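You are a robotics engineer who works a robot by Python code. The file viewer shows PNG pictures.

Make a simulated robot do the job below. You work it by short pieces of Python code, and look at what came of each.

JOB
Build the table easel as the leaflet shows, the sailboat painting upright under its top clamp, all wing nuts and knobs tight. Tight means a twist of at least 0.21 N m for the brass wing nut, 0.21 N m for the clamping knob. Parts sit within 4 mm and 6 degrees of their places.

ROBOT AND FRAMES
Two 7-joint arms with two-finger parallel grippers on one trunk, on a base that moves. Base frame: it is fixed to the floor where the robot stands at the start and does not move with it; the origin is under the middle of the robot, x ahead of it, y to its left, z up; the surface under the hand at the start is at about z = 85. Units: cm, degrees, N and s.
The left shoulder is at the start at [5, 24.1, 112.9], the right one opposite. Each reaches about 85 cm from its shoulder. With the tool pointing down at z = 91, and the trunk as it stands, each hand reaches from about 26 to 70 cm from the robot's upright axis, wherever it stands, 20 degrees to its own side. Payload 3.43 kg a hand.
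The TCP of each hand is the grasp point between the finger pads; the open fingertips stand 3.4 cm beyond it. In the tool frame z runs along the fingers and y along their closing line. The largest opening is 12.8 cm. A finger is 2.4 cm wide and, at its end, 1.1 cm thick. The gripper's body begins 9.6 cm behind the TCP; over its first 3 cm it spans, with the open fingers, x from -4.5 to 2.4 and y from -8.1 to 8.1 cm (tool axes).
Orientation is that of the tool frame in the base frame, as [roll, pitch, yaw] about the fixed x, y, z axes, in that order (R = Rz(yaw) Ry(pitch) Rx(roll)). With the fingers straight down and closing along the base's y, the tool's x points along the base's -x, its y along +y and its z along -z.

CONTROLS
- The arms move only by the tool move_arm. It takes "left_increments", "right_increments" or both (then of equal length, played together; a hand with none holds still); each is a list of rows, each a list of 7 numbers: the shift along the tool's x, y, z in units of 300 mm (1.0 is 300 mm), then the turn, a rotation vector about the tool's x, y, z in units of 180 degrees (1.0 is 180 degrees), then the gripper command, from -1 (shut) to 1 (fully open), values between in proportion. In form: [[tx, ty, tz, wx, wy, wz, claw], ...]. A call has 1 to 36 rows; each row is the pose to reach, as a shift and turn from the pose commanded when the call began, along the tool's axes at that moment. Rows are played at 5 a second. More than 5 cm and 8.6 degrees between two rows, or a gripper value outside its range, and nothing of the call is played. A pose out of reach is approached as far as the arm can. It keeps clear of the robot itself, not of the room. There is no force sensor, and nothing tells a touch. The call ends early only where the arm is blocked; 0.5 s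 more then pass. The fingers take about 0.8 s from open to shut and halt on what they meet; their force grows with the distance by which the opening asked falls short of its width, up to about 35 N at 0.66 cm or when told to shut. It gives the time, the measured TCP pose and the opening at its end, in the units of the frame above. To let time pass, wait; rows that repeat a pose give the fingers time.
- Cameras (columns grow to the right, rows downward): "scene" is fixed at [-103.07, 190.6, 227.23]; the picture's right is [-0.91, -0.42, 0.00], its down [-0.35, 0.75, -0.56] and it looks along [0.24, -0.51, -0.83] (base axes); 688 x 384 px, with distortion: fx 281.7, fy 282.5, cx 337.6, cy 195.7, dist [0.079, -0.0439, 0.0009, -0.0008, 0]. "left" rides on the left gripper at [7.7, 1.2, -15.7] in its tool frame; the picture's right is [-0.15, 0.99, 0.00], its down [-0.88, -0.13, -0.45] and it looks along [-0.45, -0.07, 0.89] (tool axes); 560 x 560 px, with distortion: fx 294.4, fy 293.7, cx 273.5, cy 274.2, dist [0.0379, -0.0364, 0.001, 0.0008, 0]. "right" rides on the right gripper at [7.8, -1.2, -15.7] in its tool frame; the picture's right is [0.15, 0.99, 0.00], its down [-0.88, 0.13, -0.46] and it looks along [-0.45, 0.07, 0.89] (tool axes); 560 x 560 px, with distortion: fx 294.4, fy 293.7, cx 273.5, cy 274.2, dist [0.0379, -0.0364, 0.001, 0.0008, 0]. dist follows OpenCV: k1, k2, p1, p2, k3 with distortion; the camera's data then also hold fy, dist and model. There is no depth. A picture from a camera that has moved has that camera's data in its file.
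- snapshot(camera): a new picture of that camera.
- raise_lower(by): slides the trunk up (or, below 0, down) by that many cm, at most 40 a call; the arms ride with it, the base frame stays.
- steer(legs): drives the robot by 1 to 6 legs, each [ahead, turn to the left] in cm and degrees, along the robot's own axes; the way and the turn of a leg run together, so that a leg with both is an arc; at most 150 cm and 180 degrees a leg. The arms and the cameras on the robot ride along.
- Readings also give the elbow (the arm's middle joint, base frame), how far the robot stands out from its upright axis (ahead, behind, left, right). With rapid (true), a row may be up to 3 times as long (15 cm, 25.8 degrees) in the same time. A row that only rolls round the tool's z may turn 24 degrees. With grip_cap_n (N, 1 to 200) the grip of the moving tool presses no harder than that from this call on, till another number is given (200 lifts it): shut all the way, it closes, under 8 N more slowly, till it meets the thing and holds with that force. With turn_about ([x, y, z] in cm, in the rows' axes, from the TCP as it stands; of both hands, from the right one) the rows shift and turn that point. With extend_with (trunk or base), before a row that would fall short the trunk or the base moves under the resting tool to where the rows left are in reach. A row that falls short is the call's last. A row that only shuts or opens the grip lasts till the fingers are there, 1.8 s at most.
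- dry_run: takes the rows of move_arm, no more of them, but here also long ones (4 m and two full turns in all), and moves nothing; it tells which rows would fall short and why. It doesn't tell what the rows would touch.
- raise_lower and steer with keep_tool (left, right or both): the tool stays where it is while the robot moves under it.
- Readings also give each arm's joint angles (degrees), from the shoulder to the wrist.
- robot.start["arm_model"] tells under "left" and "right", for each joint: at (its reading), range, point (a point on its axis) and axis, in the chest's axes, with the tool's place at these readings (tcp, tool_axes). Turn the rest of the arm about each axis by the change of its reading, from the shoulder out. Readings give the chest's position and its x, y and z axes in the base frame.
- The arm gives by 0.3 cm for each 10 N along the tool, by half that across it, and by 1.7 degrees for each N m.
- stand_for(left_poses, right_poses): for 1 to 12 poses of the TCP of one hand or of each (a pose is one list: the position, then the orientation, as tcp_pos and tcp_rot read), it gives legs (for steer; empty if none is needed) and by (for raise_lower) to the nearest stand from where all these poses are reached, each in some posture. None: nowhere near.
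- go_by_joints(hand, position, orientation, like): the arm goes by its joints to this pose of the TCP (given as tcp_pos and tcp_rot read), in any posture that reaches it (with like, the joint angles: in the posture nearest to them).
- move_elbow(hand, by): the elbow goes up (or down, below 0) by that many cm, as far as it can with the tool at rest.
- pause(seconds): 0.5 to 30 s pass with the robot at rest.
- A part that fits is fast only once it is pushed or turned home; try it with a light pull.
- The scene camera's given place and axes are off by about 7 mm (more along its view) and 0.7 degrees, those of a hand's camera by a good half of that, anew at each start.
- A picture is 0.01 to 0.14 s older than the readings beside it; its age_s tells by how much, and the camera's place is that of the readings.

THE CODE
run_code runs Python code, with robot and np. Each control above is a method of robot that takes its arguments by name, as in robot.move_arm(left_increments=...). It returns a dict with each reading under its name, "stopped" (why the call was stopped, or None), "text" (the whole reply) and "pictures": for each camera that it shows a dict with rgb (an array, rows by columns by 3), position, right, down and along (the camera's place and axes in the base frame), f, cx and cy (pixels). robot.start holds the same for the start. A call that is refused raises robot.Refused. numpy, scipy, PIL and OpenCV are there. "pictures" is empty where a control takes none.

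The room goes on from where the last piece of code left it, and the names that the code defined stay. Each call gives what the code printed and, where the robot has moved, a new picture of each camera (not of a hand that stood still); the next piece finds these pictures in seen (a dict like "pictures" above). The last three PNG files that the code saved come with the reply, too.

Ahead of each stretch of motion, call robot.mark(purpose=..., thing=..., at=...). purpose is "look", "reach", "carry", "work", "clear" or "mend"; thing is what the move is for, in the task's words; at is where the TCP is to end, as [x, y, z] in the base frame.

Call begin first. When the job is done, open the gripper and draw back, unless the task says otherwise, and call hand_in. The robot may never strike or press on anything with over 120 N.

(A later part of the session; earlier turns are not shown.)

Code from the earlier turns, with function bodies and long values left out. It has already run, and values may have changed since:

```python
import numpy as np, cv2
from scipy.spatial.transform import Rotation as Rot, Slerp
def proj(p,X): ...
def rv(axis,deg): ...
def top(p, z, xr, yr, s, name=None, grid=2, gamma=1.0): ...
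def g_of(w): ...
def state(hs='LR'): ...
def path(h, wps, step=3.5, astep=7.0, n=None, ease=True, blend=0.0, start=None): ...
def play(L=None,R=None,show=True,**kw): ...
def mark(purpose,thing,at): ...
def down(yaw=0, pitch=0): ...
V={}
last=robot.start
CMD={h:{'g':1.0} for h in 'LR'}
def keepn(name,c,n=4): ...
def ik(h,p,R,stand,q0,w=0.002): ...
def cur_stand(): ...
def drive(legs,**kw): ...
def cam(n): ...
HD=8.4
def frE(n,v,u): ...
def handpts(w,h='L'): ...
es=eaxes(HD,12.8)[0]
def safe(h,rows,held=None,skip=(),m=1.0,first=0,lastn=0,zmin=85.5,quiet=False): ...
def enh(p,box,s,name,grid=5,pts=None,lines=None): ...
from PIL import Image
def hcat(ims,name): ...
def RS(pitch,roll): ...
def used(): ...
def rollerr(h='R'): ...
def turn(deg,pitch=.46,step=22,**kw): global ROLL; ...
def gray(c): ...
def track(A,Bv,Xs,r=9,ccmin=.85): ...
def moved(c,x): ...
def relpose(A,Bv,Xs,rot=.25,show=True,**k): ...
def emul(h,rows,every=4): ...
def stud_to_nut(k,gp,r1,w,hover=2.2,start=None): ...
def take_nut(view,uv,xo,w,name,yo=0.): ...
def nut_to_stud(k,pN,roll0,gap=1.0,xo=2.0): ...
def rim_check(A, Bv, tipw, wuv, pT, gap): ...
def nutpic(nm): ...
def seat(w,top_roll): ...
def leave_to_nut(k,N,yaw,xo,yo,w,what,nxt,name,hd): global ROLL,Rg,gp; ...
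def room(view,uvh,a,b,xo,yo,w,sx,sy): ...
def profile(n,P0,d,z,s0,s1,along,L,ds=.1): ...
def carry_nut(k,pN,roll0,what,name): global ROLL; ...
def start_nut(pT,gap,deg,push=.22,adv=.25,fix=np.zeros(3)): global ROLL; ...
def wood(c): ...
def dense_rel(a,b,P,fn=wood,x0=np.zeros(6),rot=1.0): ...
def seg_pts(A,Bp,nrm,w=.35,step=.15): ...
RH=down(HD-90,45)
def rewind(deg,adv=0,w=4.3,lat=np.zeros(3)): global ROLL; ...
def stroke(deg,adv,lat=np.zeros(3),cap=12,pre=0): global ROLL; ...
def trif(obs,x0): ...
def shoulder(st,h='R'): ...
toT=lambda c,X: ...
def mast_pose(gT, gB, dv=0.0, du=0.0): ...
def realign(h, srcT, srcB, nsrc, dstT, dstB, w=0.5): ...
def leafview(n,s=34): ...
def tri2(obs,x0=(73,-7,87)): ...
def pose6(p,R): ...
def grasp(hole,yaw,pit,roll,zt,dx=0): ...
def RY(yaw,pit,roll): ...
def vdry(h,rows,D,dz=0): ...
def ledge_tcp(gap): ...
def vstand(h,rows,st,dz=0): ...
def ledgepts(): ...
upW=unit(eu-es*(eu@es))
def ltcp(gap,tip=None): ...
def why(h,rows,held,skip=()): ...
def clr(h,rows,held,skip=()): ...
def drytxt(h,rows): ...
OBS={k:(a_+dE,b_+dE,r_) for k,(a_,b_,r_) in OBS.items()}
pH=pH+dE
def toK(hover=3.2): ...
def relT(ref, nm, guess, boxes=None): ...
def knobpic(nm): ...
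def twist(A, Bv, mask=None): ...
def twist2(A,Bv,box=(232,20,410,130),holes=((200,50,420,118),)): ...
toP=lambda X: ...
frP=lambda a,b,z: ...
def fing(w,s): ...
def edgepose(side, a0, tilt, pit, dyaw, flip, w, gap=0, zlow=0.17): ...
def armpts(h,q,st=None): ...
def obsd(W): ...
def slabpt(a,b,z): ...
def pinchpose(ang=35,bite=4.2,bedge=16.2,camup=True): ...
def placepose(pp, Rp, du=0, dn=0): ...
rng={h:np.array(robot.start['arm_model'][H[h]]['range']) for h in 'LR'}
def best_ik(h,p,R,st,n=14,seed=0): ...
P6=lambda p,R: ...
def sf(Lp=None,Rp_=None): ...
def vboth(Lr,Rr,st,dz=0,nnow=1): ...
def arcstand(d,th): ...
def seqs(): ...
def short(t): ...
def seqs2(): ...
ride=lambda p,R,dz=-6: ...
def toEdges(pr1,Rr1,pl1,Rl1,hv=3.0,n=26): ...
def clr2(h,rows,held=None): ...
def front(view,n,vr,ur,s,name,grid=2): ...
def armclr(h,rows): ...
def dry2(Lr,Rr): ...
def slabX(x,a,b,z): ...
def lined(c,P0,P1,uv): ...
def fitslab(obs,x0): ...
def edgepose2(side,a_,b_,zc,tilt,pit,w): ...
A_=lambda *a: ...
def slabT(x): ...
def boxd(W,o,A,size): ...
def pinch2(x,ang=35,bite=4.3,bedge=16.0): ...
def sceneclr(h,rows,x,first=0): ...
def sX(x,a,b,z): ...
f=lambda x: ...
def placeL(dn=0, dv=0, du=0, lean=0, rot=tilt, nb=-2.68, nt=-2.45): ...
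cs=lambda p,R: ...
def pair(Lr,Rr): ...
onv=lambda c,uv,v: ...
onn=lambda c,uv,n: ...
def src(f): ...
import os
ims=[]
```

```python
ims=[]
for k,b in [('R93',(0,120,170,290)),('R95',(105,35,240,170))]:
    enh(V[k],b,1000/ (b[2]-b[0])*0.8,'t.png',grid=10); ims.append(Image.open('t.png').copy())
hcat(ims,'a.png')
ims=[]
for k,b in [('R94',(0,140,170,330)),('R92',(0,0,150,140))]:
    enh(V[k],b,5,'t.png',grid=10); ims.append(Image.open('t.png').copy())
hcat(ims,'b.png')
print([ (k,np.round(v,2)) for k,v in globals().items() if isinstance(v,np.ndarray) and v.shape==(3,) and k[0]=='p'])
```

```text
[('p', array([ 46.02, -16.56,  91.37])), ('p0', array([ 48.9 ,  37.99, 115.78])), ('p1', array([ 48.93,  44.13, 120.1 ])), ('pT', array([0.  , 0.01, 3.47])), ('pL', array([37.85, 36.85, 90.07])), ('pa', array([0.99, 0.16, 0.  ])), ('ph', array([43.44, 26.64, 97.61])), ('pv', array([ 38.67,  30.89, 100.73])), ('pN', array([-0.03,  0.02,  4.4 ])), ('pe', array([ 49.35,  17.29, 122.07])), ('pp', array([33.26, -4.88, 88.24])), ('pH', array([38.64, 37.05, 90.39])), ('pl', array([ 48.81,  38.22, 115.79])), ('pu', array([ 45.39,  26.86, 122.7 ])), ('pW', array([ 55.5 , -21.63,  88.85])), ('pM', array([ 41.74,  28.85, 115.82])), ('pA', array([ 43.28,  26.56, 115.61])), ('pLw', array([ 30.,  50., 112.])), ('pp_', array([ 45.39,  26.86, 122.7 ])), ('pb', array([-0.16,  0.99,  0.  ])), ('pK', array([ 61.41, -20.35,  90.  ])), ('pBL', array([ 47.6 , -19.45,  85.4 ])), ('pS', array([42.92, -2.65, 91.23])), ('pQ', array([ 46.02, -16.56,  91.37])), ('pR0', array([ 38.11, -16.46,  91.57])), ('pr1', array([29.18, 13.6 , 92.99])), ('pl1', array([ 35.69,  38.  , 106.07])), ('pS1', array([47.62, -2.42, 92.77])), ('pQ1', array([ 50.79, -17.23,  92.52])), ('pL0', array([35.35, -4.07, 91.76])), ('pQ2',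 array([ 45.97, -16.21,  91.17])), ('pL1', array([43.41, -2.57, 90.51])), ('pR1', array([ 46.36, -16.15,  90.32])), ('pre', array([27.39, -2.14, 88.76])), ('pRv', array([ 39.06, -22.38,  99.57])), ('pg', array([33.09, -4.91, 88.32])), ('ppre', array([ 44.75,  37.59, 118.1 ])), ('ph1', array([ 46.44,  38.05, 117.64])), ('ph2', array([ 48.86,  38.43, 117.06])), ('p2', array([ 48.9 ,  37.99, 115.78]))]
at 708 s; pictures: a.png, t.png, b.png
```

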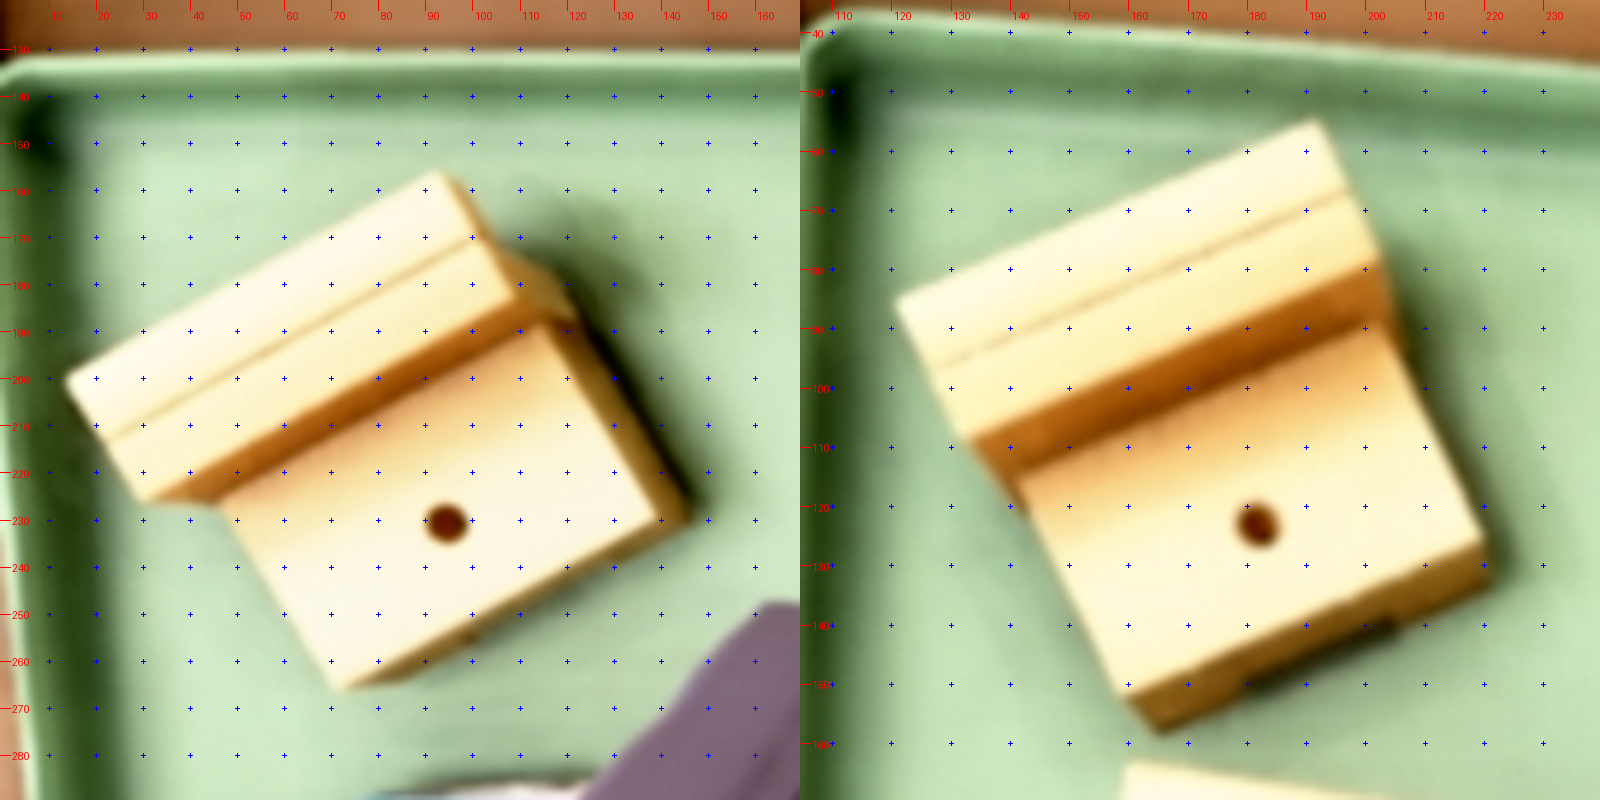

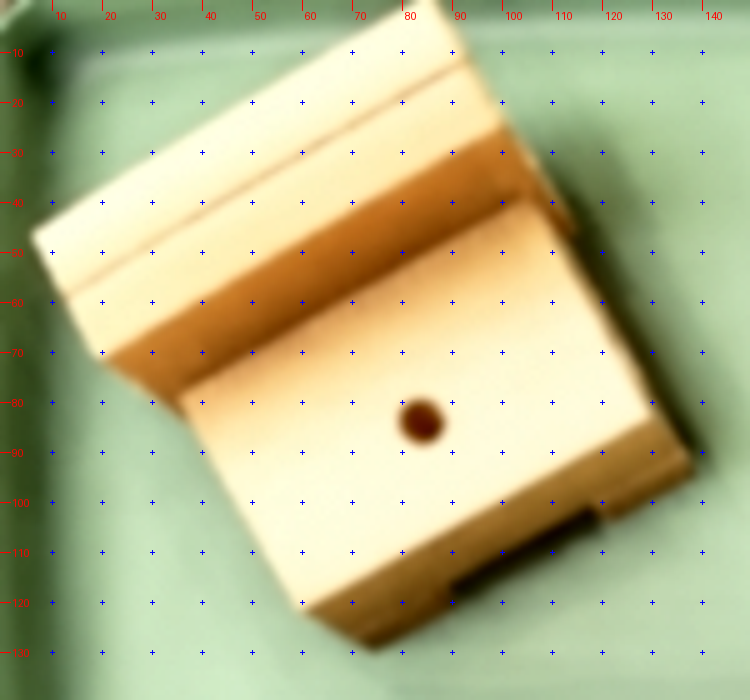

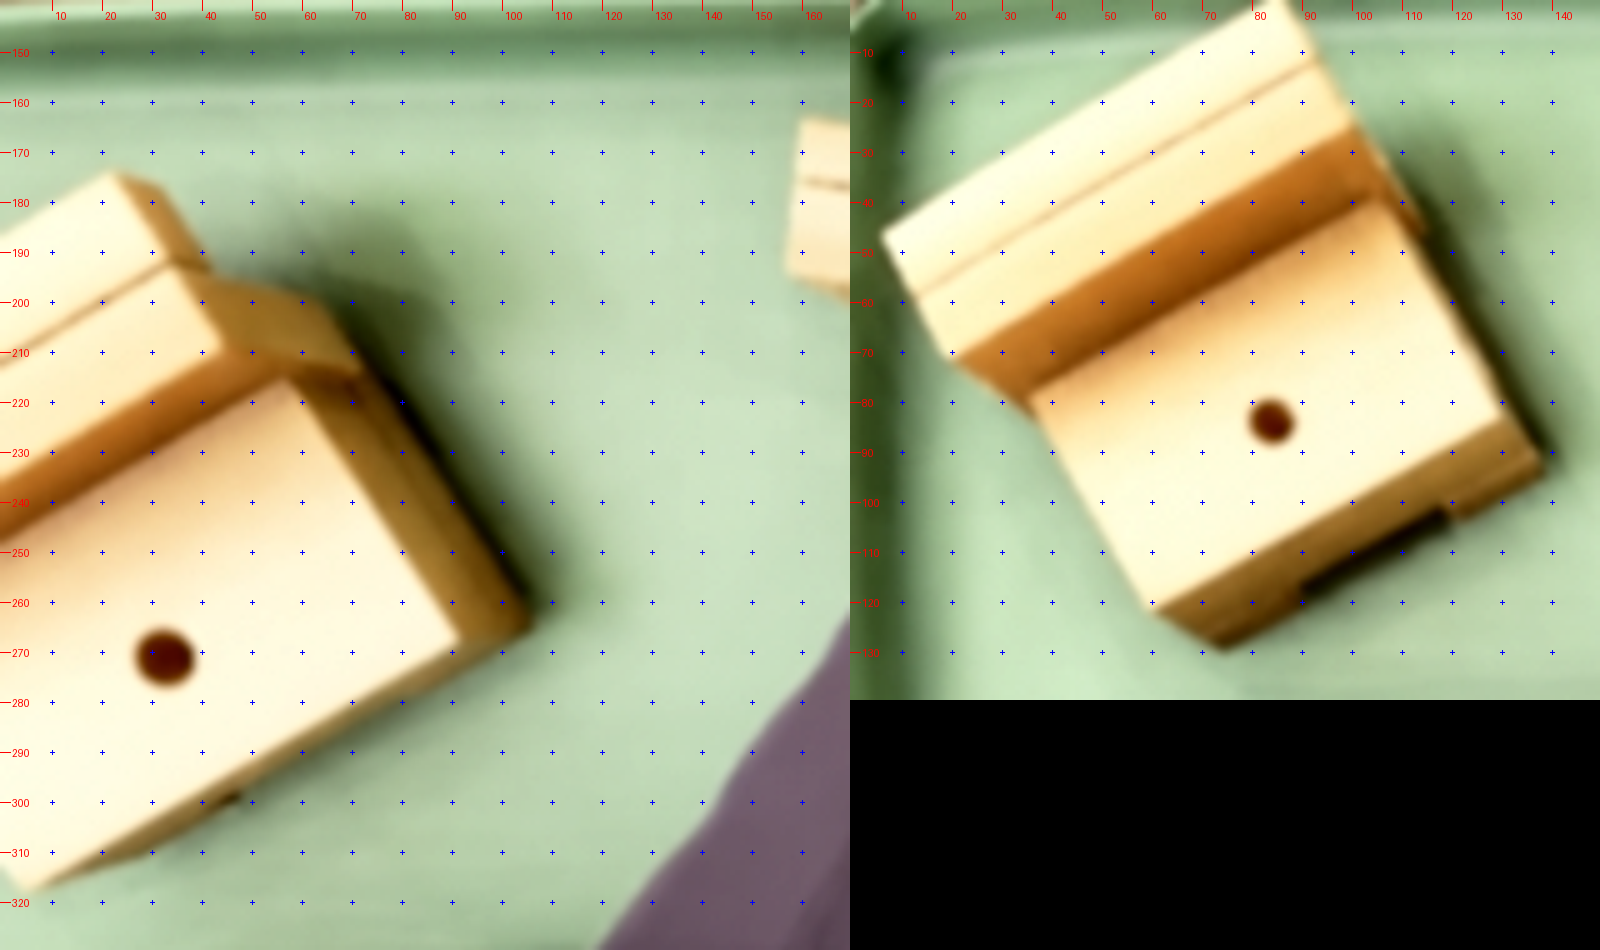

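```python
cl_obs={
'hole':[('R92',(83.8,83.8)),('R93',(94.6,230.8)),('R94',(32.6,271.1)),('R95',(181.7,123.1))],
'blkNR':[('R92',(129.8,82.6)),('R93',(139.3,229.6)),('R94',(91.5,267.3)),('R95',(219.8,125.1))],
'blkNL':[('R92',(59.3,122.0)),('R93',(70.8,266.6)),('R94',(4.5,317.8)),('R95',(158.7,152.3))],
'blkFR':[('R92',(105.2,39.2)),('R93',(114.3,188.6)),('R94',(56.3,214.6)),('R95',(201.8,88.5))],
'blkFL':[('R92',(35.2,79.0)),('R93',(46.3,226.0)),('R95',(141.3,115.3))],
'barNR':[('R92',(100.2,24.3)),('R93',(109.0,182.5)),('R94',(44.5,209.0)),('R95',(202.5,78.5))],
'barNL':[('R92',(19.3,71.5)),('R93',(29.3,226.2)),('R95',(132.3,109.0))],
'lineR':[('R92',(92.7,11.7)),('R93',(101.5,169.8)),('R94',(33.8,191.8)),('R95',(197.0,66.3))],
'lipR':[('R93',(93.2,155.8)),('R94',(22.3,173.6)),('R95',(191.7,54.4))],
'lipL':[('R92',(5.7,46.5)),('R93',(13.2,200.0)),('R95',(120.4,85.1))],
'blkNRb':[('R92',(138.8,93.5)),('R93',(148.5,230.3)),('R94',(106.5,264.5)),('R95',(222.3,133.3))],
'barNRb':[('R92',(115,46)),('R93',(122.5,187.5)),('R94',(72,214))],
}
cl={k:tri2(o) for k,o in cl_obs.items()}
dirC=(cl['blkFR'][0]+cl['blkFL'][0]-cl['blkNR'][0]-cl['blkNL'][0]); 
wid=cl['blkNL'][0]-cl['blkNR'][0]+cl['lipL'][0]-cl['lipR'][0]
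print(np.degrees(np.arctan2(dirC[1],dirC[0])),np.degrees(np.arctan2(wid[1],wid[0]))-90)
yC=np.degrees(np.arctan2(wid[1],wid[0]))-90
Rc=rv([0,0,1],yC)
for k,(X,e) in cl.items(): print(k,X.round(2),round(e,2),(Rc.T@(X-cl['hole'][0])).round(2))
```

```text
35.96318987728352 35.20015078972189
hole [72.48  0.23 87.3 ] 1.3 [0. 0. 0.]
blkNR [73.07 -3.32 87.36] 1.1 [-1.56 -3.24  0.06]
blkNL [69.31  1.92 87.21] 1.16 [-1.61  3.21 -0.09]
blkFR [76.1  -1.07 87.34] 1.55 [ 2.21 -3.14  0.04]
blkFL [72.4   4.1  87.26] 1.13 [ 2.17  3.21 -0.04]
barNR [76.3  -1.33 88.74] 1.21 [ 2.22 -3.47  1.45]
barNL [72.25  4.39 88.62] 0.96 [2.21 3.54 1.33]
lineR [77.19 -0.68 88.74] 1.85 [ 3.32 -3.46  1.45]
lipR [78.12 -0.02 88.79] 1.74 [ 4.46 -3.45  1.5 ]
lipL [74.09  5.77 88.63] 1.32 [4.51 3.6  1.33]
blkNRb [73.13 -3.36 85.56] 0.86 [-1.54 -3.3  -1.74]
barNRb [76.32 -1.27 86.14] 1.48 [ 2.27 -3.43 -1.16]
at 708 s; pictures: none, as the robot has not moved
```

```python
holeC=cl['hole'][0]; yC=35.4; Rc0=rv([0,0,1],yC)
pC,RC=grasp(holeC,yC,22,180,86.2,dx=.4); print(pC,RC.round(2))
# painting as obstacle (several segments)
for i,u_ in enumerate(np.linspace(8.3,24.5,9)): OBS['pt%d'%i]=(frE(-3.3,-10.6,u_),frE(-3.3,10.6,u_),1.15)
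tipU=frE(-5.4,0,29.27); print(tipU)
pW5=np.array([62.08,4.22,88.85]); pK2=np.array([66.6,-19.8,89.8])
g4=g_of(4)
def now_in(st,dz,h):
    x0,y0,h0,z0=cur_stand(); Rz=rv([0,0,1],st[2]-h0); return Rz@(CMD[h]['p']-[x0,y0,0])+[st[0],st[1],dz],Rz@CMD[h]['R']
def test(st,dz):
    out=[]
    out.append(vstand('R',[(np.array([52,-8,102.]),RY(25,40,70),g4),(pC-RC[:,2]*8,RY(yC,22,150),g4),(pC,RC,g4)],st,dz))
    out.append(vstand('R',[(np.array([52,-8,102.]),RY(25,30,-30),g4),(pW5+[0,0,5],RY(8,0,-90),g4),(pW5,RY(8,0,-90),g4)],st,dz))
    out.append(vstand('R',[(np.array([52,-12,102.]),RY(10,30,-30),g4),(pK2+[0,0,5],RY(0,0,-90),g4),(pK2,RY(0,0,-90),g4)],st,dz))
    pS_=tipU-es*3.0
    rows=[(np.array([43,4,107.]),RY(HD,60,0),g4),(np.array([43,13,117.]),RS(70,-60),g4),(pS_-es*3,RS(77.2,-130),g4)]+[(pS_,RS(77.2,r),g4) for r in range(-210,111,20)]
    out.append(vstand('R',rows,st,dz))
    return out
for d,th in [(8,17),(10,17),(12.8,17),(5,27),(7,27),(10,27)]:
    st=arcstand(d,th)
    for dz in (0,6,11):
        print(d,th,np.round(st,1),dz,[o[:60] for o in test(st,dz)])
```

```text
[71.77 -0.28 89.35] [[ 0.76  0.58  0.31]
 [ 0.54 -0.82  0.22]
 [ 0.37  0.   -0.93]]
[ 49.54  27.59 121.9 ]
8 17 [-3.7 21.6  7.9] 0 ['ok', 'ok', ' row 2, 3 (row 2: the arm is stretched; short by 3.2 cm and ', ' row 1, 2, 3 (row 1: joint 4 at its end (1 is at the shoulde']
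8 17 [-3.7 21.6  7.9] 6 ['ok', 'ok', ' row 2, 3 (row 2: the arm is stretched; short by 2.8 cm and ', ' row 1, 2, 3 (row 1: joint 4 at its end (1 is at the shoulde']
8 17 [-3.7 21.6  7.9] 11 ['ok', 'ok', ' row 2, 3 (row 2: the arm is stretched; short by 2.8 cm and ', ' row 1, 2, 3 (row 1: joint 4 at its end (1 is at the shoulde']
10 17 [-1.7 21.5  7.9] 0 ['ok', 'ok', ' row 2, 3 (row 2: the arm is stretched; short by 1.8 cm and ', ' row 1, 2, 3, 20 (row 1: joint 4 at its end (1 is at the sho']
10 17 [-1.7 21.5  7.9] 6 ['ok', 'ok', ' row 2, 3 (row 2: the arm is stretched; short by 1.4 cm and ', ' row 1, 2, 3, 20 (row 1: joint 4 at its end (1 is at the sho']
10 17 [-1.7 21.5  7.9] 11 ['ok', 'ok', ' row 2, 3 (row 2: the arm is stretched; short by 1.6 cm and ', ' row 1, 2, 3, 4 (row 1: joint 4 at its end (1 is at the shou']
12.8 17 [ 1.1 21.5  7.9] 0 ['ok', 'ok', 'ok', ' row 1, 2, 3, 4, 20 (row 1: joint 4 at its end (1 is at the ']
12.8 17 [ 1.1 21.5  7.9] 6 ['ok', 'ok', 'ok', ' row 1, 2, 3, 4, 19, 20 (row 1: joint 4 at its end (1 is at ']
12.8 17 [ 1.1 21.5  7.9] 11 ['ok', 'ok', 'ok', ' row 1, 2, 3, 4, 19, 20 (row 1: joint 4 at its end (1 is at ']
5 27 [-6.8 22.  17.9] 0 ['ok', 'ok', ' row 2, 3 (row 2: the arm is stretched; short by 3.1 cm and ', ' row 1, 2, 3, 20 (row 1: joint 4 at its end (1 is at the sho']
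5 27 [-6.8 22.  17.9] 6 ['ok', 'ok', ' row 2, 3 (row 2: the arm is stretched; short by 2.8 cm and ', ' row 1, 2, 3 (row 1: joint 4 at its end (1 is at the shoulde']
5 27 [-6.8 22.  17.9] 11 ['ok', 'ok', ' row 2, 3 (row 2: the arm is stretched; short by 2.9 cm and ', ' row 1, 2, 3 (row 1: joint 4 at its end (1 is at the shoulde']
7 27 [-4.8 22.2 17.9] 0 ['ok', 'ok', ' row 2, 3 (row 2: the arm is stretched; short by 1.8 cm and ', ' row 1, 2, 3, 20 (row 1: joint 4 at its end (1 is at the sho']
7 27 [-4.8 22.2 17.9] 6 ['ok', 'ok', ' row 2, 3 (row 2: the arm is stretched; short by 1.5 cm and ', ' row 1, 2, 3, 20 (row 1: joint 4 at its end (1 is at the sho']
7 27 [-4.8 22.2 17.9] 11 ['ok', 'ok', ' row 2, 3 (row 2: the arm is stretched; short by 1.6 cm and ', ' row 1, 2, 3, 4, 20 (row 1: joint 4 at its end (1 is at the ']
10 27 [-1.8 22.4 17.9] 0 ['ok', 'ok', 'ok', ' row 1, 2, 3, 19, 20 (row 1: joint 4 at its end (1 is at the']
10 27 [-1.8 22.4 17.9] 6 ['ok', 'ok', 'ok', ' row 1, 2, 3, 4, 19, 20 (row 1: joint 4 at its end (1 is at ']
10 27 [-1.8 22.4 17.9] 11 ['ok', 'ok', 'ok', ' row 1, 2, 3, 4, 19, 20 (row 1: joint 4 at its end (1 is at ']
at 708 s; pictures: scene
```

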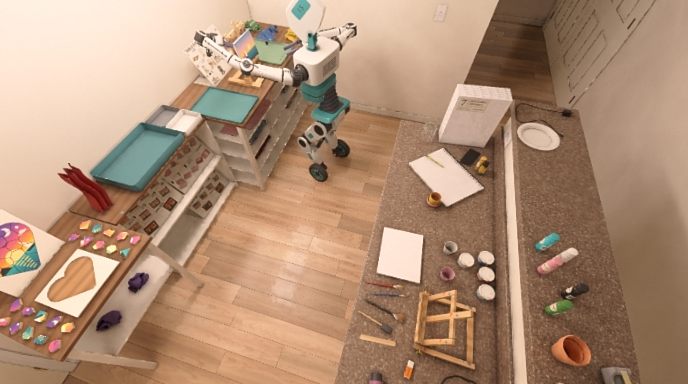

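```python
import re
def rowsfail(t): 
    return 'ok' if t=='ok' else re.sub(r'\(1 is.*','',t)[:75]
def test2(st,dz):
    out=[]
    out.append(vstand('R',[(np.array([55,-12,102.]),RY(10,20,-30),g4),(pK2+[0,0,3],RY(0,0,-90),g4),(pK2,RY(0,0,-90),g4)],st,dz))
    pS_=tipU-es*3.0
    rows=[(np.array([50,0,107.]),RY(HD,20,-30),g4),(np.array([44,12,116.]),RS(25,-90),g4),(np.array([43,22,122.]),RS(55,-130),g4)]+[(pS_,RS(77.2,r),g4) for r in range(-150,-211,-20)]+[(pS_,RS(77.2,r),g4) for r in range(-190,111,20)]
    out.append(vstand('R',rows,st,dz))
    return [rowsfail(o) for o in out]
for st in [(1.1,21.5,8),(0.7,18,8),(0,15,8),(-1,12,8),(-2.5,18,17),(-3.5,15,17),(-5,16,25),(3,17,0),(2,14,0)]:
    for dz in (0,6):
        print(st,dz,test2(st,dz))
```

```text
(1.1, 21.5, 8) 0 ['ok', ' row 23 (row 23: joint 6, 7 at its end ']
(1.1, 21.5, 8) 6 ['ok', ' row 22, 23 (row 22: joint 6, 7 at its end ']
(0.7, 18, 8) 0 ['ok', ' row 4, 5, 6, 7, 8, 9, 10, 11, 12, 13, 14, 15, 16, 23 (row 4: the arm would']
(0.7, 18, 8) 6 ['ok', ' row 22, 23 (row 22: joint 6, 7 at its end ']
(0, 15, 8) 0 ['ok', ' row 3, 4, 5, 6, 7, 8, 9, 10, 11, 12, 13, 14, 15, 16, 23 (row 3: the arm wo']
(0, 15, 8) 6 ['ok', ' row 23 (row 23: joint 6, 7 at its end ']
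(-1, 12, 8) 0 ['ok', 'ok']
(-1, 12, 8) 6 ['ok', 'ok']
(-2.5, 18, 17) 0 ['ok', ' row 23 (row 23: joint 6, 7 at its end ']
(-2.5, 18, 17) 6 ['ok', ' row 22, 23 (row 22: joint 6, 7 at its end ']
(-3.5, 15, 17) 0 ['ok', ' row 23 (row 23: joint 6, 7 at its end ']
(-3.5, 15, 17) 6 ['ok', ' row 23 (row 23: joint 6, 7 at its end ']
(-5, 16, 25) 0 ['ok', ' row 23 (row 23: joint 6, 7 at its end ']
(-5, 16, 25) 6 ['ok', ' row 22, 23 (row 22: joint 6, 7 at its end ']
(3, 17, 0) 0 ['ok', ' row 3, 4, 5, 6, 7, 8, 9, 10, 11, 12, 13, 14, 15, 16, 17, 18, 19, 20, 21, 2']
(3, 17, 0) 6 ['ok', ' row 3, 4, 5, 6, 7, 8, 9, 10, 11, 12, 13, 14, 15, 23 (row 3: the arm would ']
(2, 14, 0) 0 ['ok', ' row 3, 4, 5, 6, 7, 8, 9, 10, 11, 12, 13, 14, 15, 16, 17, 18, 19, 20, 21, 2']
(2, 14, 0) 6 ['ok', " row 3 (row 3: the arm would meet the robot's body; short by 2.6 cm and 12."]
at 708 s; pictures: scene
```

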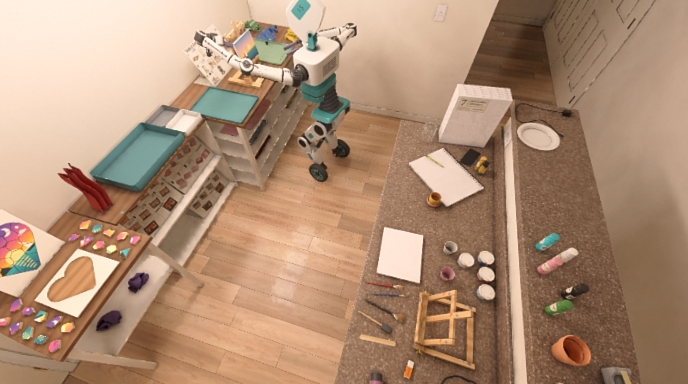

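```python
print(rng['R'].T)
print(cur_stand())
print(robot.start['arm_model']['right'].keys() if isinstance(robot.start['arm_model']['right'],dict) else '')
pS_=tipU-es*3.0
for st in [(1.1,21.5,8),(-1.8,22.4,17.9),(-2.5,18,17),(-4,16,17),(-1,12,8),(-5,13,17),(-8,14,28)]:
    for z in (111,117):
        s4=(st[0],st[1],st[2],z); q=np.array(last['right_joint angles'])
        for p_,R_ in [(np.array([50,0,107.]),RY(HD,20,-30)),(np.array([44,12,116.]),RS(25,-90)),(np.array([43,22,122.]),RS(55,-130)),(pS_,RS(77.2,-180))]:
            q,e=ik('R',p_,R_,s4,q)
        q2=q.copy()
        for r in range(-180,91,30): q2,e2=ik('R',pS_,RS(77.2,r),s4,q2)
        sh=np.array(st[:2])+rv([0,0,1],st[2])[:2,:2]@[5,-24.1]
        print(st,z,q.round(0),round(e,2),q2.round(0),round(e2,2),'K2 dist %.1f'%np.linalg.norm(pK2[:2]-sh))
```

```text
[[ -66.  -23. -147.    2. -164. -115. -172.]
 [ 170.  147.  147.  144.  164.  115.  172.]]
(-11.7, 21.64, -9.1, 111.01)
dict_keys(['at', 'range', 'point', 'axis', 'slides', 'tcp', 'tool_axes'])
(1.1, 21.5, 8) 111 [132.  16. -89. 121.  56. -98. -78.] 0.0 [ 107.   12.  -68.  121.   37. -115.  172.] 0.79 K2 dist 60.0
(1.1, 21.5, 8) 117 [ 129.   13.  -96.  126.   51. -100.  -69.] 0.0 [  96.   13.  -71.  126.   26. -115.  172.] 1.74 K2 dist 60.0
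(-1.8, 22.4, 17.9) 111 [ -49.  147.   90.  129.   54. -100.  -83.] 1.96 [ -66.  147.  107.  128.   46. -109.  172.] 3.25 K2 dist 60.0
(-1.8, 22.4, 17.9) 117 [ -61.  147.   90.  135.   44. -105.  -80.] 2.2 [ -66.  147.  102.  129.   46. -107.  172.] 5.99 K2 dist 60.0
(-2.5, 18, 17) 111 [-52. 147.  90. 126.  51. -94. -86.] 5.4 [ -66.  147.  104.  125.   44. -100.  172.] 6.13 K2 dist 59.5
(-2.5, 18, 17) 117 [ 126.   18.  -98.  123.   48. -102.  -72.] 0.0 [  97.   18.  -73.  123.   25. -115.  172.] 1.68 K2 dist 59.5
(-4, 16, 17) 111 [132.  16. -96. 112.  54. -97. -80.] 0.0 [ 105.   13.  -71.  112.   30. -115.  170.] 0.0 K2 dist 60.5
(-4, 16, 17) 117 [ 126.   15. -100.  118.   48.  -99.  -72.] 0.0 [  96.   14.  -74.  118.   22. -115.  172.] 0.51 K2 dist 60.5
(-1, 12, 8) 111 [136.  -1. -97. 101.  58. -89. -77.] 0.0 [  75.  -23.  -47.  101.  -18. -114.  131.] 0.0 K2 dist 59.9
(-1, 12, 8) 117 [ 132.   -3. -102.  106.   54.  -91.  -68.] 0.0 [  61.  -23.  -51.  106.  -28. -110.  128.] 0.0 K2 dist 59.9
(-5, 13, 17) 111 [131.  11. -98. 105.  53. -94. -80.] 0.0 [  73.  -13.  -41.  106.  -20. -115.  126.] 0.0 K2 dist 60.8
(-5, 13, 17) 117 [ 127.   10. -103.  111.   48.  -96.  -72.] 0.0 [  63.  -10.  -46.  111.  -24. -112.  129.] 0.0 K2 dist 60.8
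(-8, 14, 28) 111 [ -58.  147.   90.  118.   44. -102.  -89.] 2.48 [ -66.  147.   99.  117.   40. -106.  172.] 3.01 K2 dist 60.7
(-8, 14, 28) 117 [ 123.   26. -102.  119.   44. -103.  -76.] 0.0 [  97.   26.  -75.  119.   23. -115.  172.] 0.49 K2 dist 60.7
at 708 s; pictures: none, as the robot has not moved
```

```python
def room(st,dz):
    res=[]
    for b in (3,5,7,9,11):
        pS_=tipU-es*b
        rows=[(np.array([50,0,107.]),RY(HD,20,-30),g4),(np.array([44,12,116.]),RS(25,-90),g4),(np.array([44,24,122.]),RS(45,-130),g4)]+[(pS_,RS(77.2,r),g4) for r in range(-150,-211,-30)]+[(pS_,RS(77.2,r),g4) for r in range(-180,71,30)]
        t=vstand('R',rows,st,dz); res.append('ok' if t=='ok' else ('body' if 'body' in t or 'meet' in t else t.split('(row')[1][:22]))
    return res
for st in [(1.1,21.5,8),(-1.8,22.4,17.9),(-0.5,12,8),(-3,13,14),(-4,13,17),(-3.5,16,17),(-7,14,27),(-6,11,22)]:
    sh=np.array(st[:2])+rv([0,0,1],st[2])[:2,:2]@[5,-24.1]
    for dz in (0,6): print(st,dz,room(st,dz),'K2 %.1f'%np.linalg.norm(pK2[:2]-sh))
```

```text
(1.1, 21.5, 8) 0 ['ok', 'body', 'body', 'body', 'body'] K2 60.0
(1.1, 21.5, 8) 6 ['ok', 'ok', 'ok', 'body', 'body'] K2 60.0
(-1.8, 22.4, 17.9) 0 ['ok', 'ok', 'ok', 'ok', 'ok'] K2 60.0
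(-1.8, 22.4, 17.9) 6 ['ok', 'ok', 'ok', 'ok', 'ok'] K2 60.0
(-0.5, 12, 8) 0 ['ok', 'ok', 'ok', 'body', 'body'] K2 59.4
(-0.5, 12, 8) 6 ['ok', 'ok', 'ok', 'ok', 'ok'] K2 59.4
(-3, 13, 14) 0 ['ok', 'ok', 'ok', 'body', 'body'] K2 59.9
(-3, 13, 14) 6 ['ok', 'ok', 'ok', 'ok', 'ok'] K2 59.9
(-4, 13, 17) 0 ['ok', 'ok', 'ok', 'ok', 'body'] K2 59.8
(-4, 13, 17) 6 ['ok', 'ok', 'ok', 'ok', 'ok'] K2 59.8
(-3.5, 16, 17) 0 ['ok', 'ok', 'ok', 'body', 'body'] K2 60.0
(-3.5, 16, 17) 6 ['ok', 'ok', 'ok', 'ok', 'ok'] K2 60.0
(-7, 14, 27) 0 ['ok', 'ok', 'ok', 'ok', 'ok'] K2 60.0
(-7, 14, 27) 6 ['ok', 'ok', 'ok', 'ok', 'ok'] K2 60.0
(-6, 11, 22) 0 ['ok', 'ok', 'ok', 'ok', 'ok'] K2 59.8
(-6, 11, 22) 6 ['ok', 'ok', 'ok', 'ok', 'ok'] K2 59.8
at 708 s; pictures: scene
```

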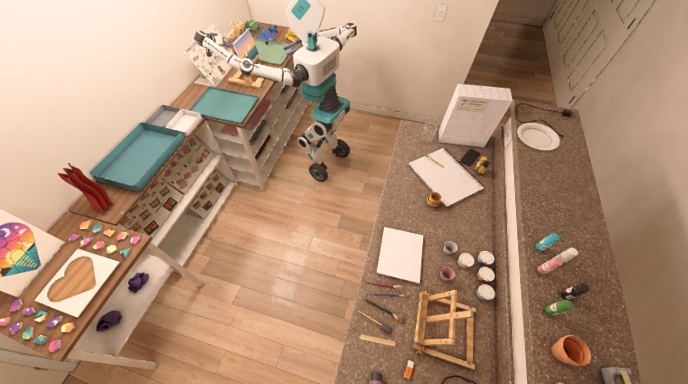

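```python
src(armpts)
DD,TH=10.6,27
stN=arcstand(DD,TH); print(stN)
def to_now(p,R,st):
    x0,y0,h0,z0=cur_stand(); Rz=rv([0,0,1],h0-st[2]); return Rz@(p-[st[0],st[1],0])+[x0,y0,0],Rz@R
def ride(p,R,st):
    x0,y0,h0,z0=cur_stand(); Rz=rv([0,0,1],st[2]-h0); return Rz@(p-[x0,y0,0])+[st[0],st[1],0],Rz@R
gC=g_of(8.4)
pv_,Rv_=to_now(np.array([57,-3,103.]),RY(42,42,100),stN); print(pv_)
rowsR=path('R',[(pv_,Rv_,gC)]); print(len(rowsR), safe('R',rowsR))
for s in np.linspace(0,1,6):
    st=arcstand(DD*s,TH*s); pl_,Rl_=ride(CMD['L']['p'],CMD['L']['R'],st); pr_,Rr_=ride(pv_,Rv_,st)
    Wl=pl_+handpts(2.1,'L')@Rl_.T; Wr=pr_+handpts(8.4,'R')@Rr_.T
    print(np.round(st,1),pl_.round(1),obsd(Wl),pr_.round(1),obsd(Wr),Wr[:,2].min().round(1))
# rest of the job from there
RtC=np.column_stack([-upW,np.cross(-es,-upW),-es]); 
Rrel=Rc0.T@RC; prel=Rc0.T@(pC-holeC)
def clampPose(face,tilt=0):
    Rt=rv(es,tilt)@RtC; return face+Rt@prel, Rt@Rrel
pe_,Re_=clampPose(tipU-es*2.9); print(pe_,np.degrees(Rot.from_matrix(RS(55.2,0).T@Re_).as_rotvec()))
rows=[(np.array([57,-3,103.]),RY(42,42,100),gC),(pC-RC[:,2]*9,RC,gC),(pC,RC,gC),(pC+[-2,0,6],RC,gC),(np.array([56,2,106.]),RY(25,25,130),gC),(np.array([43,13,117.]),RS(30,60),gC),(pe_-es*3,Re_,gC),(pe_,Re_,gC),(pe_+es*4.6,Re_,gC)]
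print(vstand('R',rows,stN))
print(vstand('R',[(np.array([57,-3,103.]),RY(42,42,100),gC),(np.array([55,-12,102.]),RY(10,20,-30),g4),(pK2+[0,0,3],RY(0,0,-90),g4),(pK2,RY(0,0,-90),g4)],stN))
RHd=down(HD-90,45); print(np.degrees(Rot.from_matrix(RHd.T@RH).as_rotvec()), vstand('L',[(pH+[-2,6,10],RH,-1),(pH,RH,-1)],stN))
```

```text
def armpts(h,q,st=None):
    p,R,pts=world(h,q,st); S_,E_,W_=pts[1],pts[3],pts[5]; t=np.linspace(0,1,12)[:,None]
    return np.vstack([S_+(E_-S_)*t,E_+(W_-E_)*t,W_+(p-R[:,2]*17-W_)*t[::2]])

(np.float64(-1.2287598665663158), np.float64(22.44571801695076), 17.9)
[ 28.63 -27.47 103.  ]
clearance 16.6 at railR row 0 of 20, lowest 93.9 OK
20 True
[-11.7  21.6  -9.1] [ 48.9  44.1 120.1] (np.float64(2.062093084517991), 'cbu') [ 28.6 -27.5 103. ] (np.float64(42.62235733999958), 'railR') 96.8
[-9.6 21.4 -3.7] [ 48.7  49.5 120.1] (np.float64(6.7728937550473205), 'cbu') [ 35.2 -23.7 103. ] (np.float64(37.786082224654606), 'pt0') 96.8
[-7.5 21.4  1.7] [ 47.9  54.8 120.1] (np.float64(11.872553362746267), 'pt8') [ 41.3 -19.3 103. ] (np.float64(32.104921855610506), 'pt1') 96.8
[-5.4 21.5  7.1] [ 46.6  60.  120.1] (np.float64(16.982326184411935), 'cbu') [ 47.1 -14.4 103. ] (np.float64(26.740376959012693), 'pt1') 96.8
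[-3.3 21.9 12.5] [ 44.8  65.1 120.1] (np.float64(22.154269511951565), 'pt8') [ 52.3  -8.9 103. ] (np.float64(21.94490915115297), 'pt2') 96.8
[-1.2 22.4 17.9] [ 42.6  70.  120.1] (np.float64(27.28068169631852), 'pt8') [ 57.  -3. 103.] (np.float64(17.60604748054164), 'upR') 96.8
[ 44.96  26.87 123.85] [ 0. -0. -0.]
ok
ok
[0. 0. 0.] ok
at 708 s; pictures: scene
```

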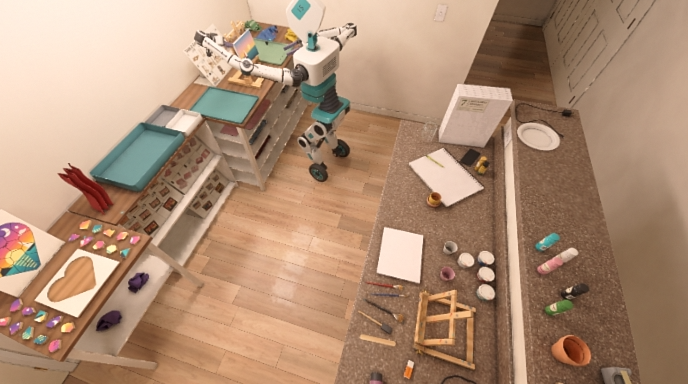

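```python
mark('reach','top clamp',pC)
rowsL=path('L',[(CMD['L']['p']+np.array([-4,3,1.]),CMD['L']['R'],-1)],n=8)
print(safe('L',rowsL,first=1))
play(L=rowsL,R=rowsR,show=False); state()
drive([[DD,TH]])
keepn('R141','right',3); keepn('L80','left',3)
```

```text
clearance 2.4 at cbu row 1 of 8, lowest 116.9 OK
True
L pos [ 45.17  47.17 121.11] rot [-159.1   51.8  115.6] w 0.01 | meas-cmd [0.24 0.04 0.01] [ 0.13 -0.03 -0.05] 
   q [109.7, 51.2, -69.6, 44.7, 131.7, -109.3, -46.2] elbow [19.83, 64.28, 118.54]
R pos [ 28.68 -27.41 103.13] rot [138.5  -6.7  97.6] w 8.36 | meas-cmd [0.05 0.06 0.13] [0.02 0.07 0.07] 
   q [52.5, 94.4, -36.4, 109.1, 103.4, -62.8, 92.2] elbow [-15.37, -33.64, 113.07]
t 712.3 stopped None base [-11.6, 21.64, -9.1] chest [-11.7, 21.64, 110.97]
L pos [ 37.83  70.79 120.97] rot [-159.2   52.   142.4] w 0.01 | meas-cmd [0. 0. 0.] [0. 0. 0.] 
   q [109.7, 51.2, -69.5, 44.7, 131.6, -109.4, -46.2] elbow [7.66, 74.57, 118.47]
R pos [ 56.75  -3.27 103.14] rot [138.5  -6.6 124.3] w 8.36 | meas-cmd [0. 0. 0.] [0. 0. 0.] 
   q [52.5, 94.4, -36.4, 109.1, 103.4, -62.7, 92.1] elbow [19.79, -28.62, 112.98]
t 714.4 stopped None base [-1.53, 22.35, 17.7] chest [-1.3, 22.44, 111.0]
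means [184.9, 191.2, 170.2]
means [155.5, 149.9, 150.5]
at 714 s; pictures: scene, right, left
```

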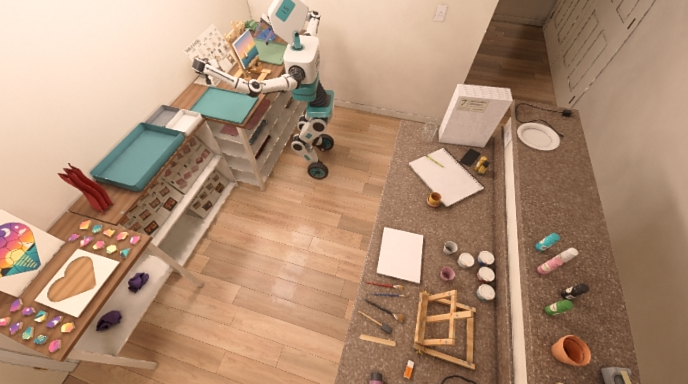

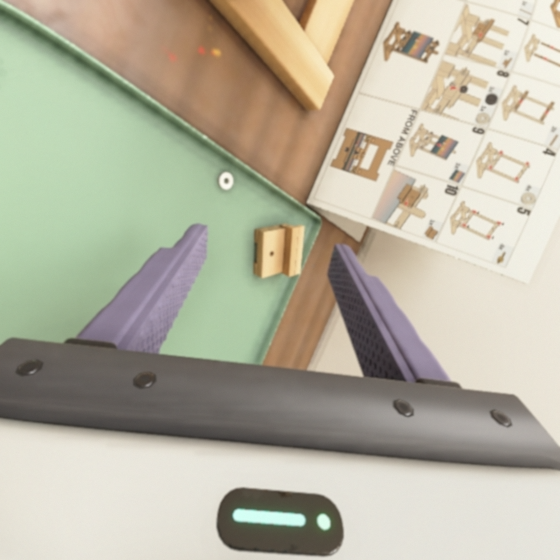

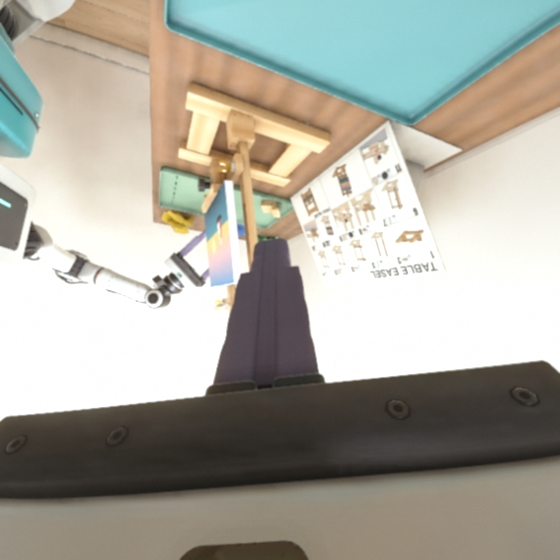

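```python
c=cam('R141')
print(proj(c,[holeC,[62.08,4.22,85.8]]))
enh(V['R141'],(200,150,340,300),7,'a.png',grid=10,pts=proj(c,[holeC,[62.08,4.22,85.8]]+[cl[k][0] for k in cl]))
top(c,87.1,(56,82),(-8,12),40,'b.png',2)
Wf=pC+handpts(8.4,'R')@RC.T; lo=Wf[Wf[:,2]<87.6]; print(lo[:,1].max(),lo[:,0].max(),lo[:,2].min())
```

```text
[[271.53 253.45]
 [226.19 180.77]]
5.463571772646358 76.81347220989987 85.7504720879009
at 714 s; pictures: a.png, b.png
```

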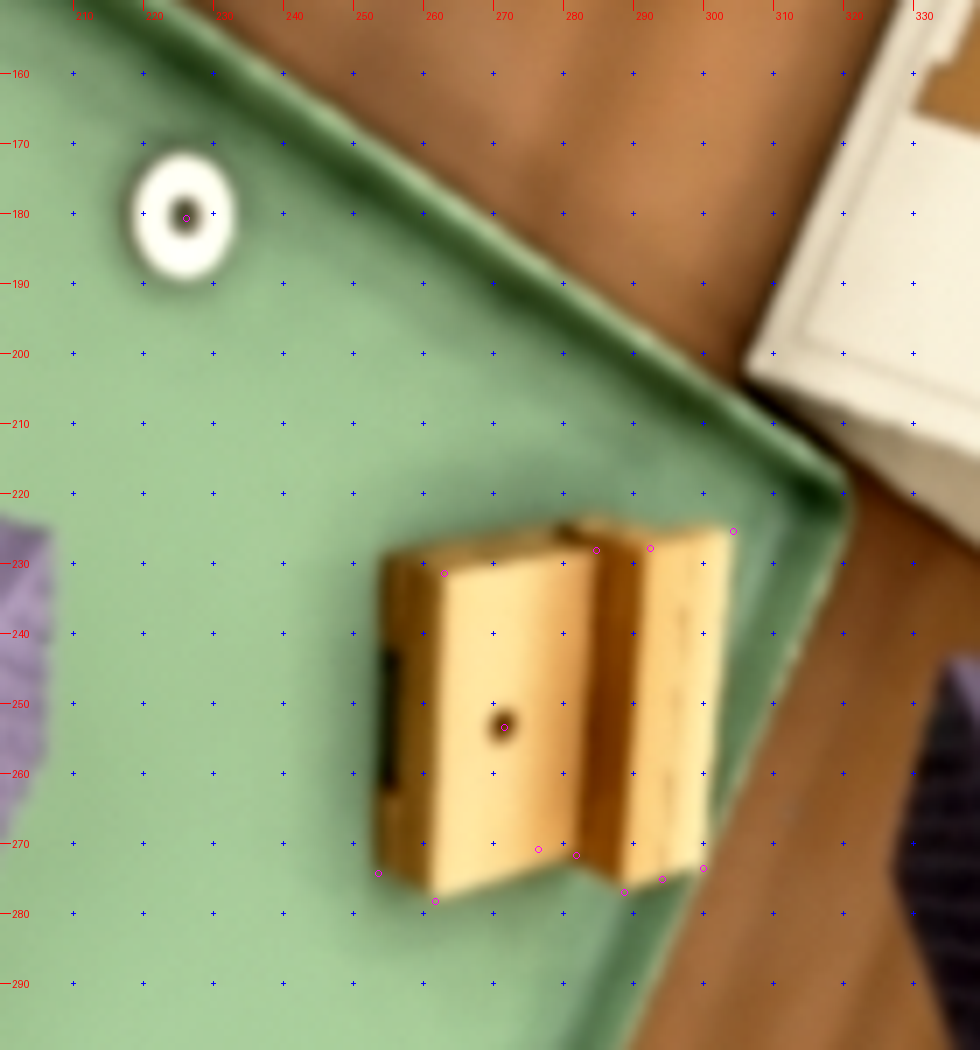

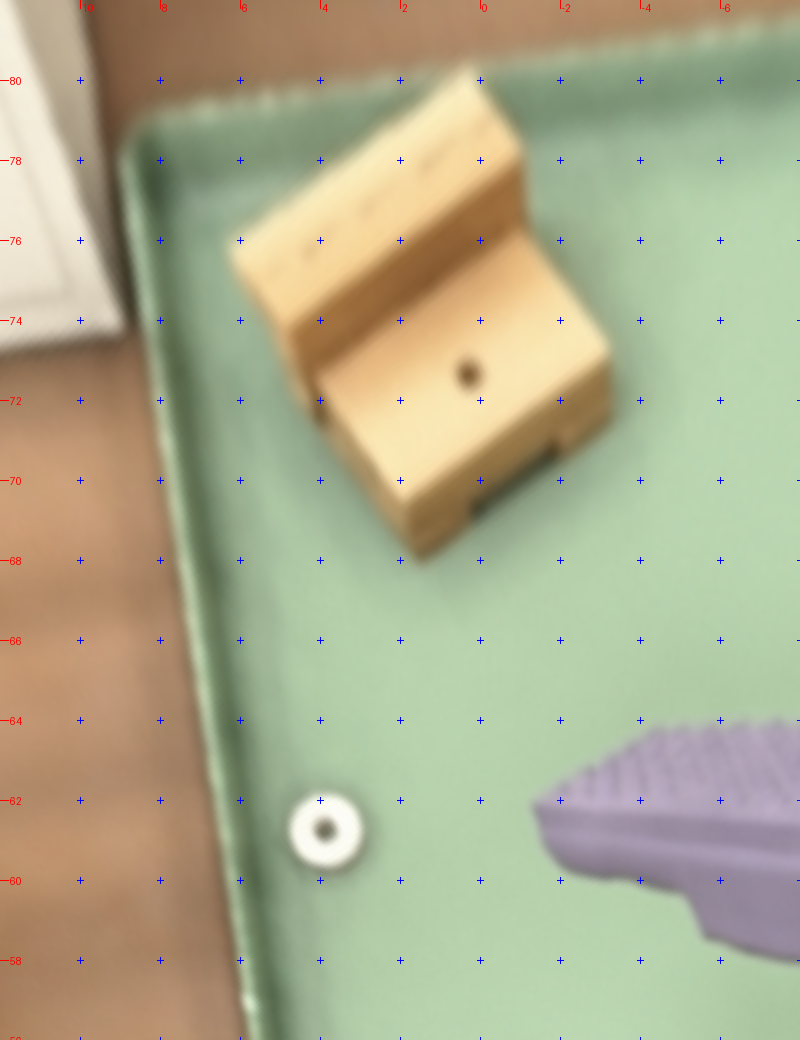

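```python
rowsR=path('R',[(pC-RC[:,2]*7.5,RC,gC),(pC-RC[:,2]*2.5,RC,gC),(pC,RC,gC)],blend=2.0,step=2.5)
rowsL=path('L',[(pH+[-1.5,5,9],RH,-1),(pH+[0,0,1.5],RH,-1)],blend=3.0)
print(len(rowsR),len(rowsL))
okR=safe('R',rowsR); okL=safe('L',rowsL,skip=('railL',)); why('L',rowsL,None); print(armclr('L',rowsL))
print([ (p.round(1)) for p,R,g in rowsR])
```

```text
18 15
clearance 12.8 at pt7 row 7 of 18, lowest 85.8 OK
clearance 3.0 at nLL row 13 of 15, lowest 88.6 OK
   railL (np.float64(-0.1), 14, 'hand', array([ 1.2, -1.2,  3.4]))
   nLL (np.float64(3.0), 13, 'hand', array([-1.2,  2.6,  0. ]))
   pt0 (np.float64(3.1), 14, 'hand', array([-4.5,  6.1, -9.6]))
   pt1 (np.float64(3.1), 14, 'hand', array([-4.5,  8.1, -9.6]))
   sockL (np.float64(3.2), 14, 'hand', array([0. , 2.6, 0. ]))
((np.float64(9.3), 'pt1', 14), array([ 80.,  42., -82., 104., 114., -59., -45.]))
[array([ 57.2,  -3.2, 102.9]), array([ 58.2,  -3.1, 102.4]), array([ 59.1,  -3. , 101.9]), array([ 60.1,  -2.9, 101.3]), array([ 61. ,  -2.8, 100.8]), array([ 62. ,  -2.7, 100.3]), array([63. , -2.6, 99.8]), array([63.9, -2.5, 99.3]), array([64.9, -2.4, 98.8]), array([65.8, -2.3, 98.3]), array([66.8, -2.2, 97.8]), array([67.7, -2.1, 97.2]), array([68.6, -1.9, 96.3]), array([69.5, -1.6, 95.1]), array([70.3, -1.3, 93.6]), array([71. , -0.8, 91.6]), array([71.5, -0.5, 90.1]), array([71.8, -0.3, 89.4])]
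at 714 s; pictures: scene
```

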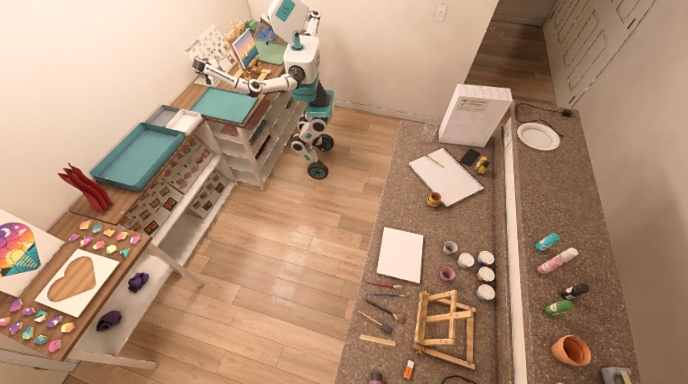

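```python
mark('reach','top clamp',pC)
play(L=rowsL,R=rowsR,show=False); state()
keepn('R142','right',4); keepn('L81','left',3)
c=cam('R142'); print(proj(c,[holeC]))
enh(V['R142'],(170,130,380,320),5,'a.png',grid=10,pts=proj(c,[cl[k][0] for k in cl]))
```

```text
L pos [38.46 37.18 92.15] rot [-180.    44.9   98.7] w 0.01 | meas-cmd [-0.18  0.13  0.26] [ 0.1   0.02 -0.19] 
   q [79.7, 42.9, -81.1, 105.0, 113.3, -59.2, -45.2] elbow [13.14, 73.42, 107.06]
R pos [71.91 -0.27 89.48] rot [-180.   -22.    35.5] w 8.36 | meas-cmd [0.14 0.01 0.13] [0.  0.  0.1] 
   q [66.2, 48.3, -42.9, 62.3, 67.1, -85.3, 166.0] elbow [37.01, -13.97, 103.63]
t 718.9 stopped None base [-1.51, 22.35, 17.7] chest [-1.33, 22.5, 111.04]
means [173.2, 169.0, 173.8, 174.7]
means [153.5, 151.3, 148.7]
[[267.97 257.41]]
at 719 s; pictures: scene, right, left, a.png
```

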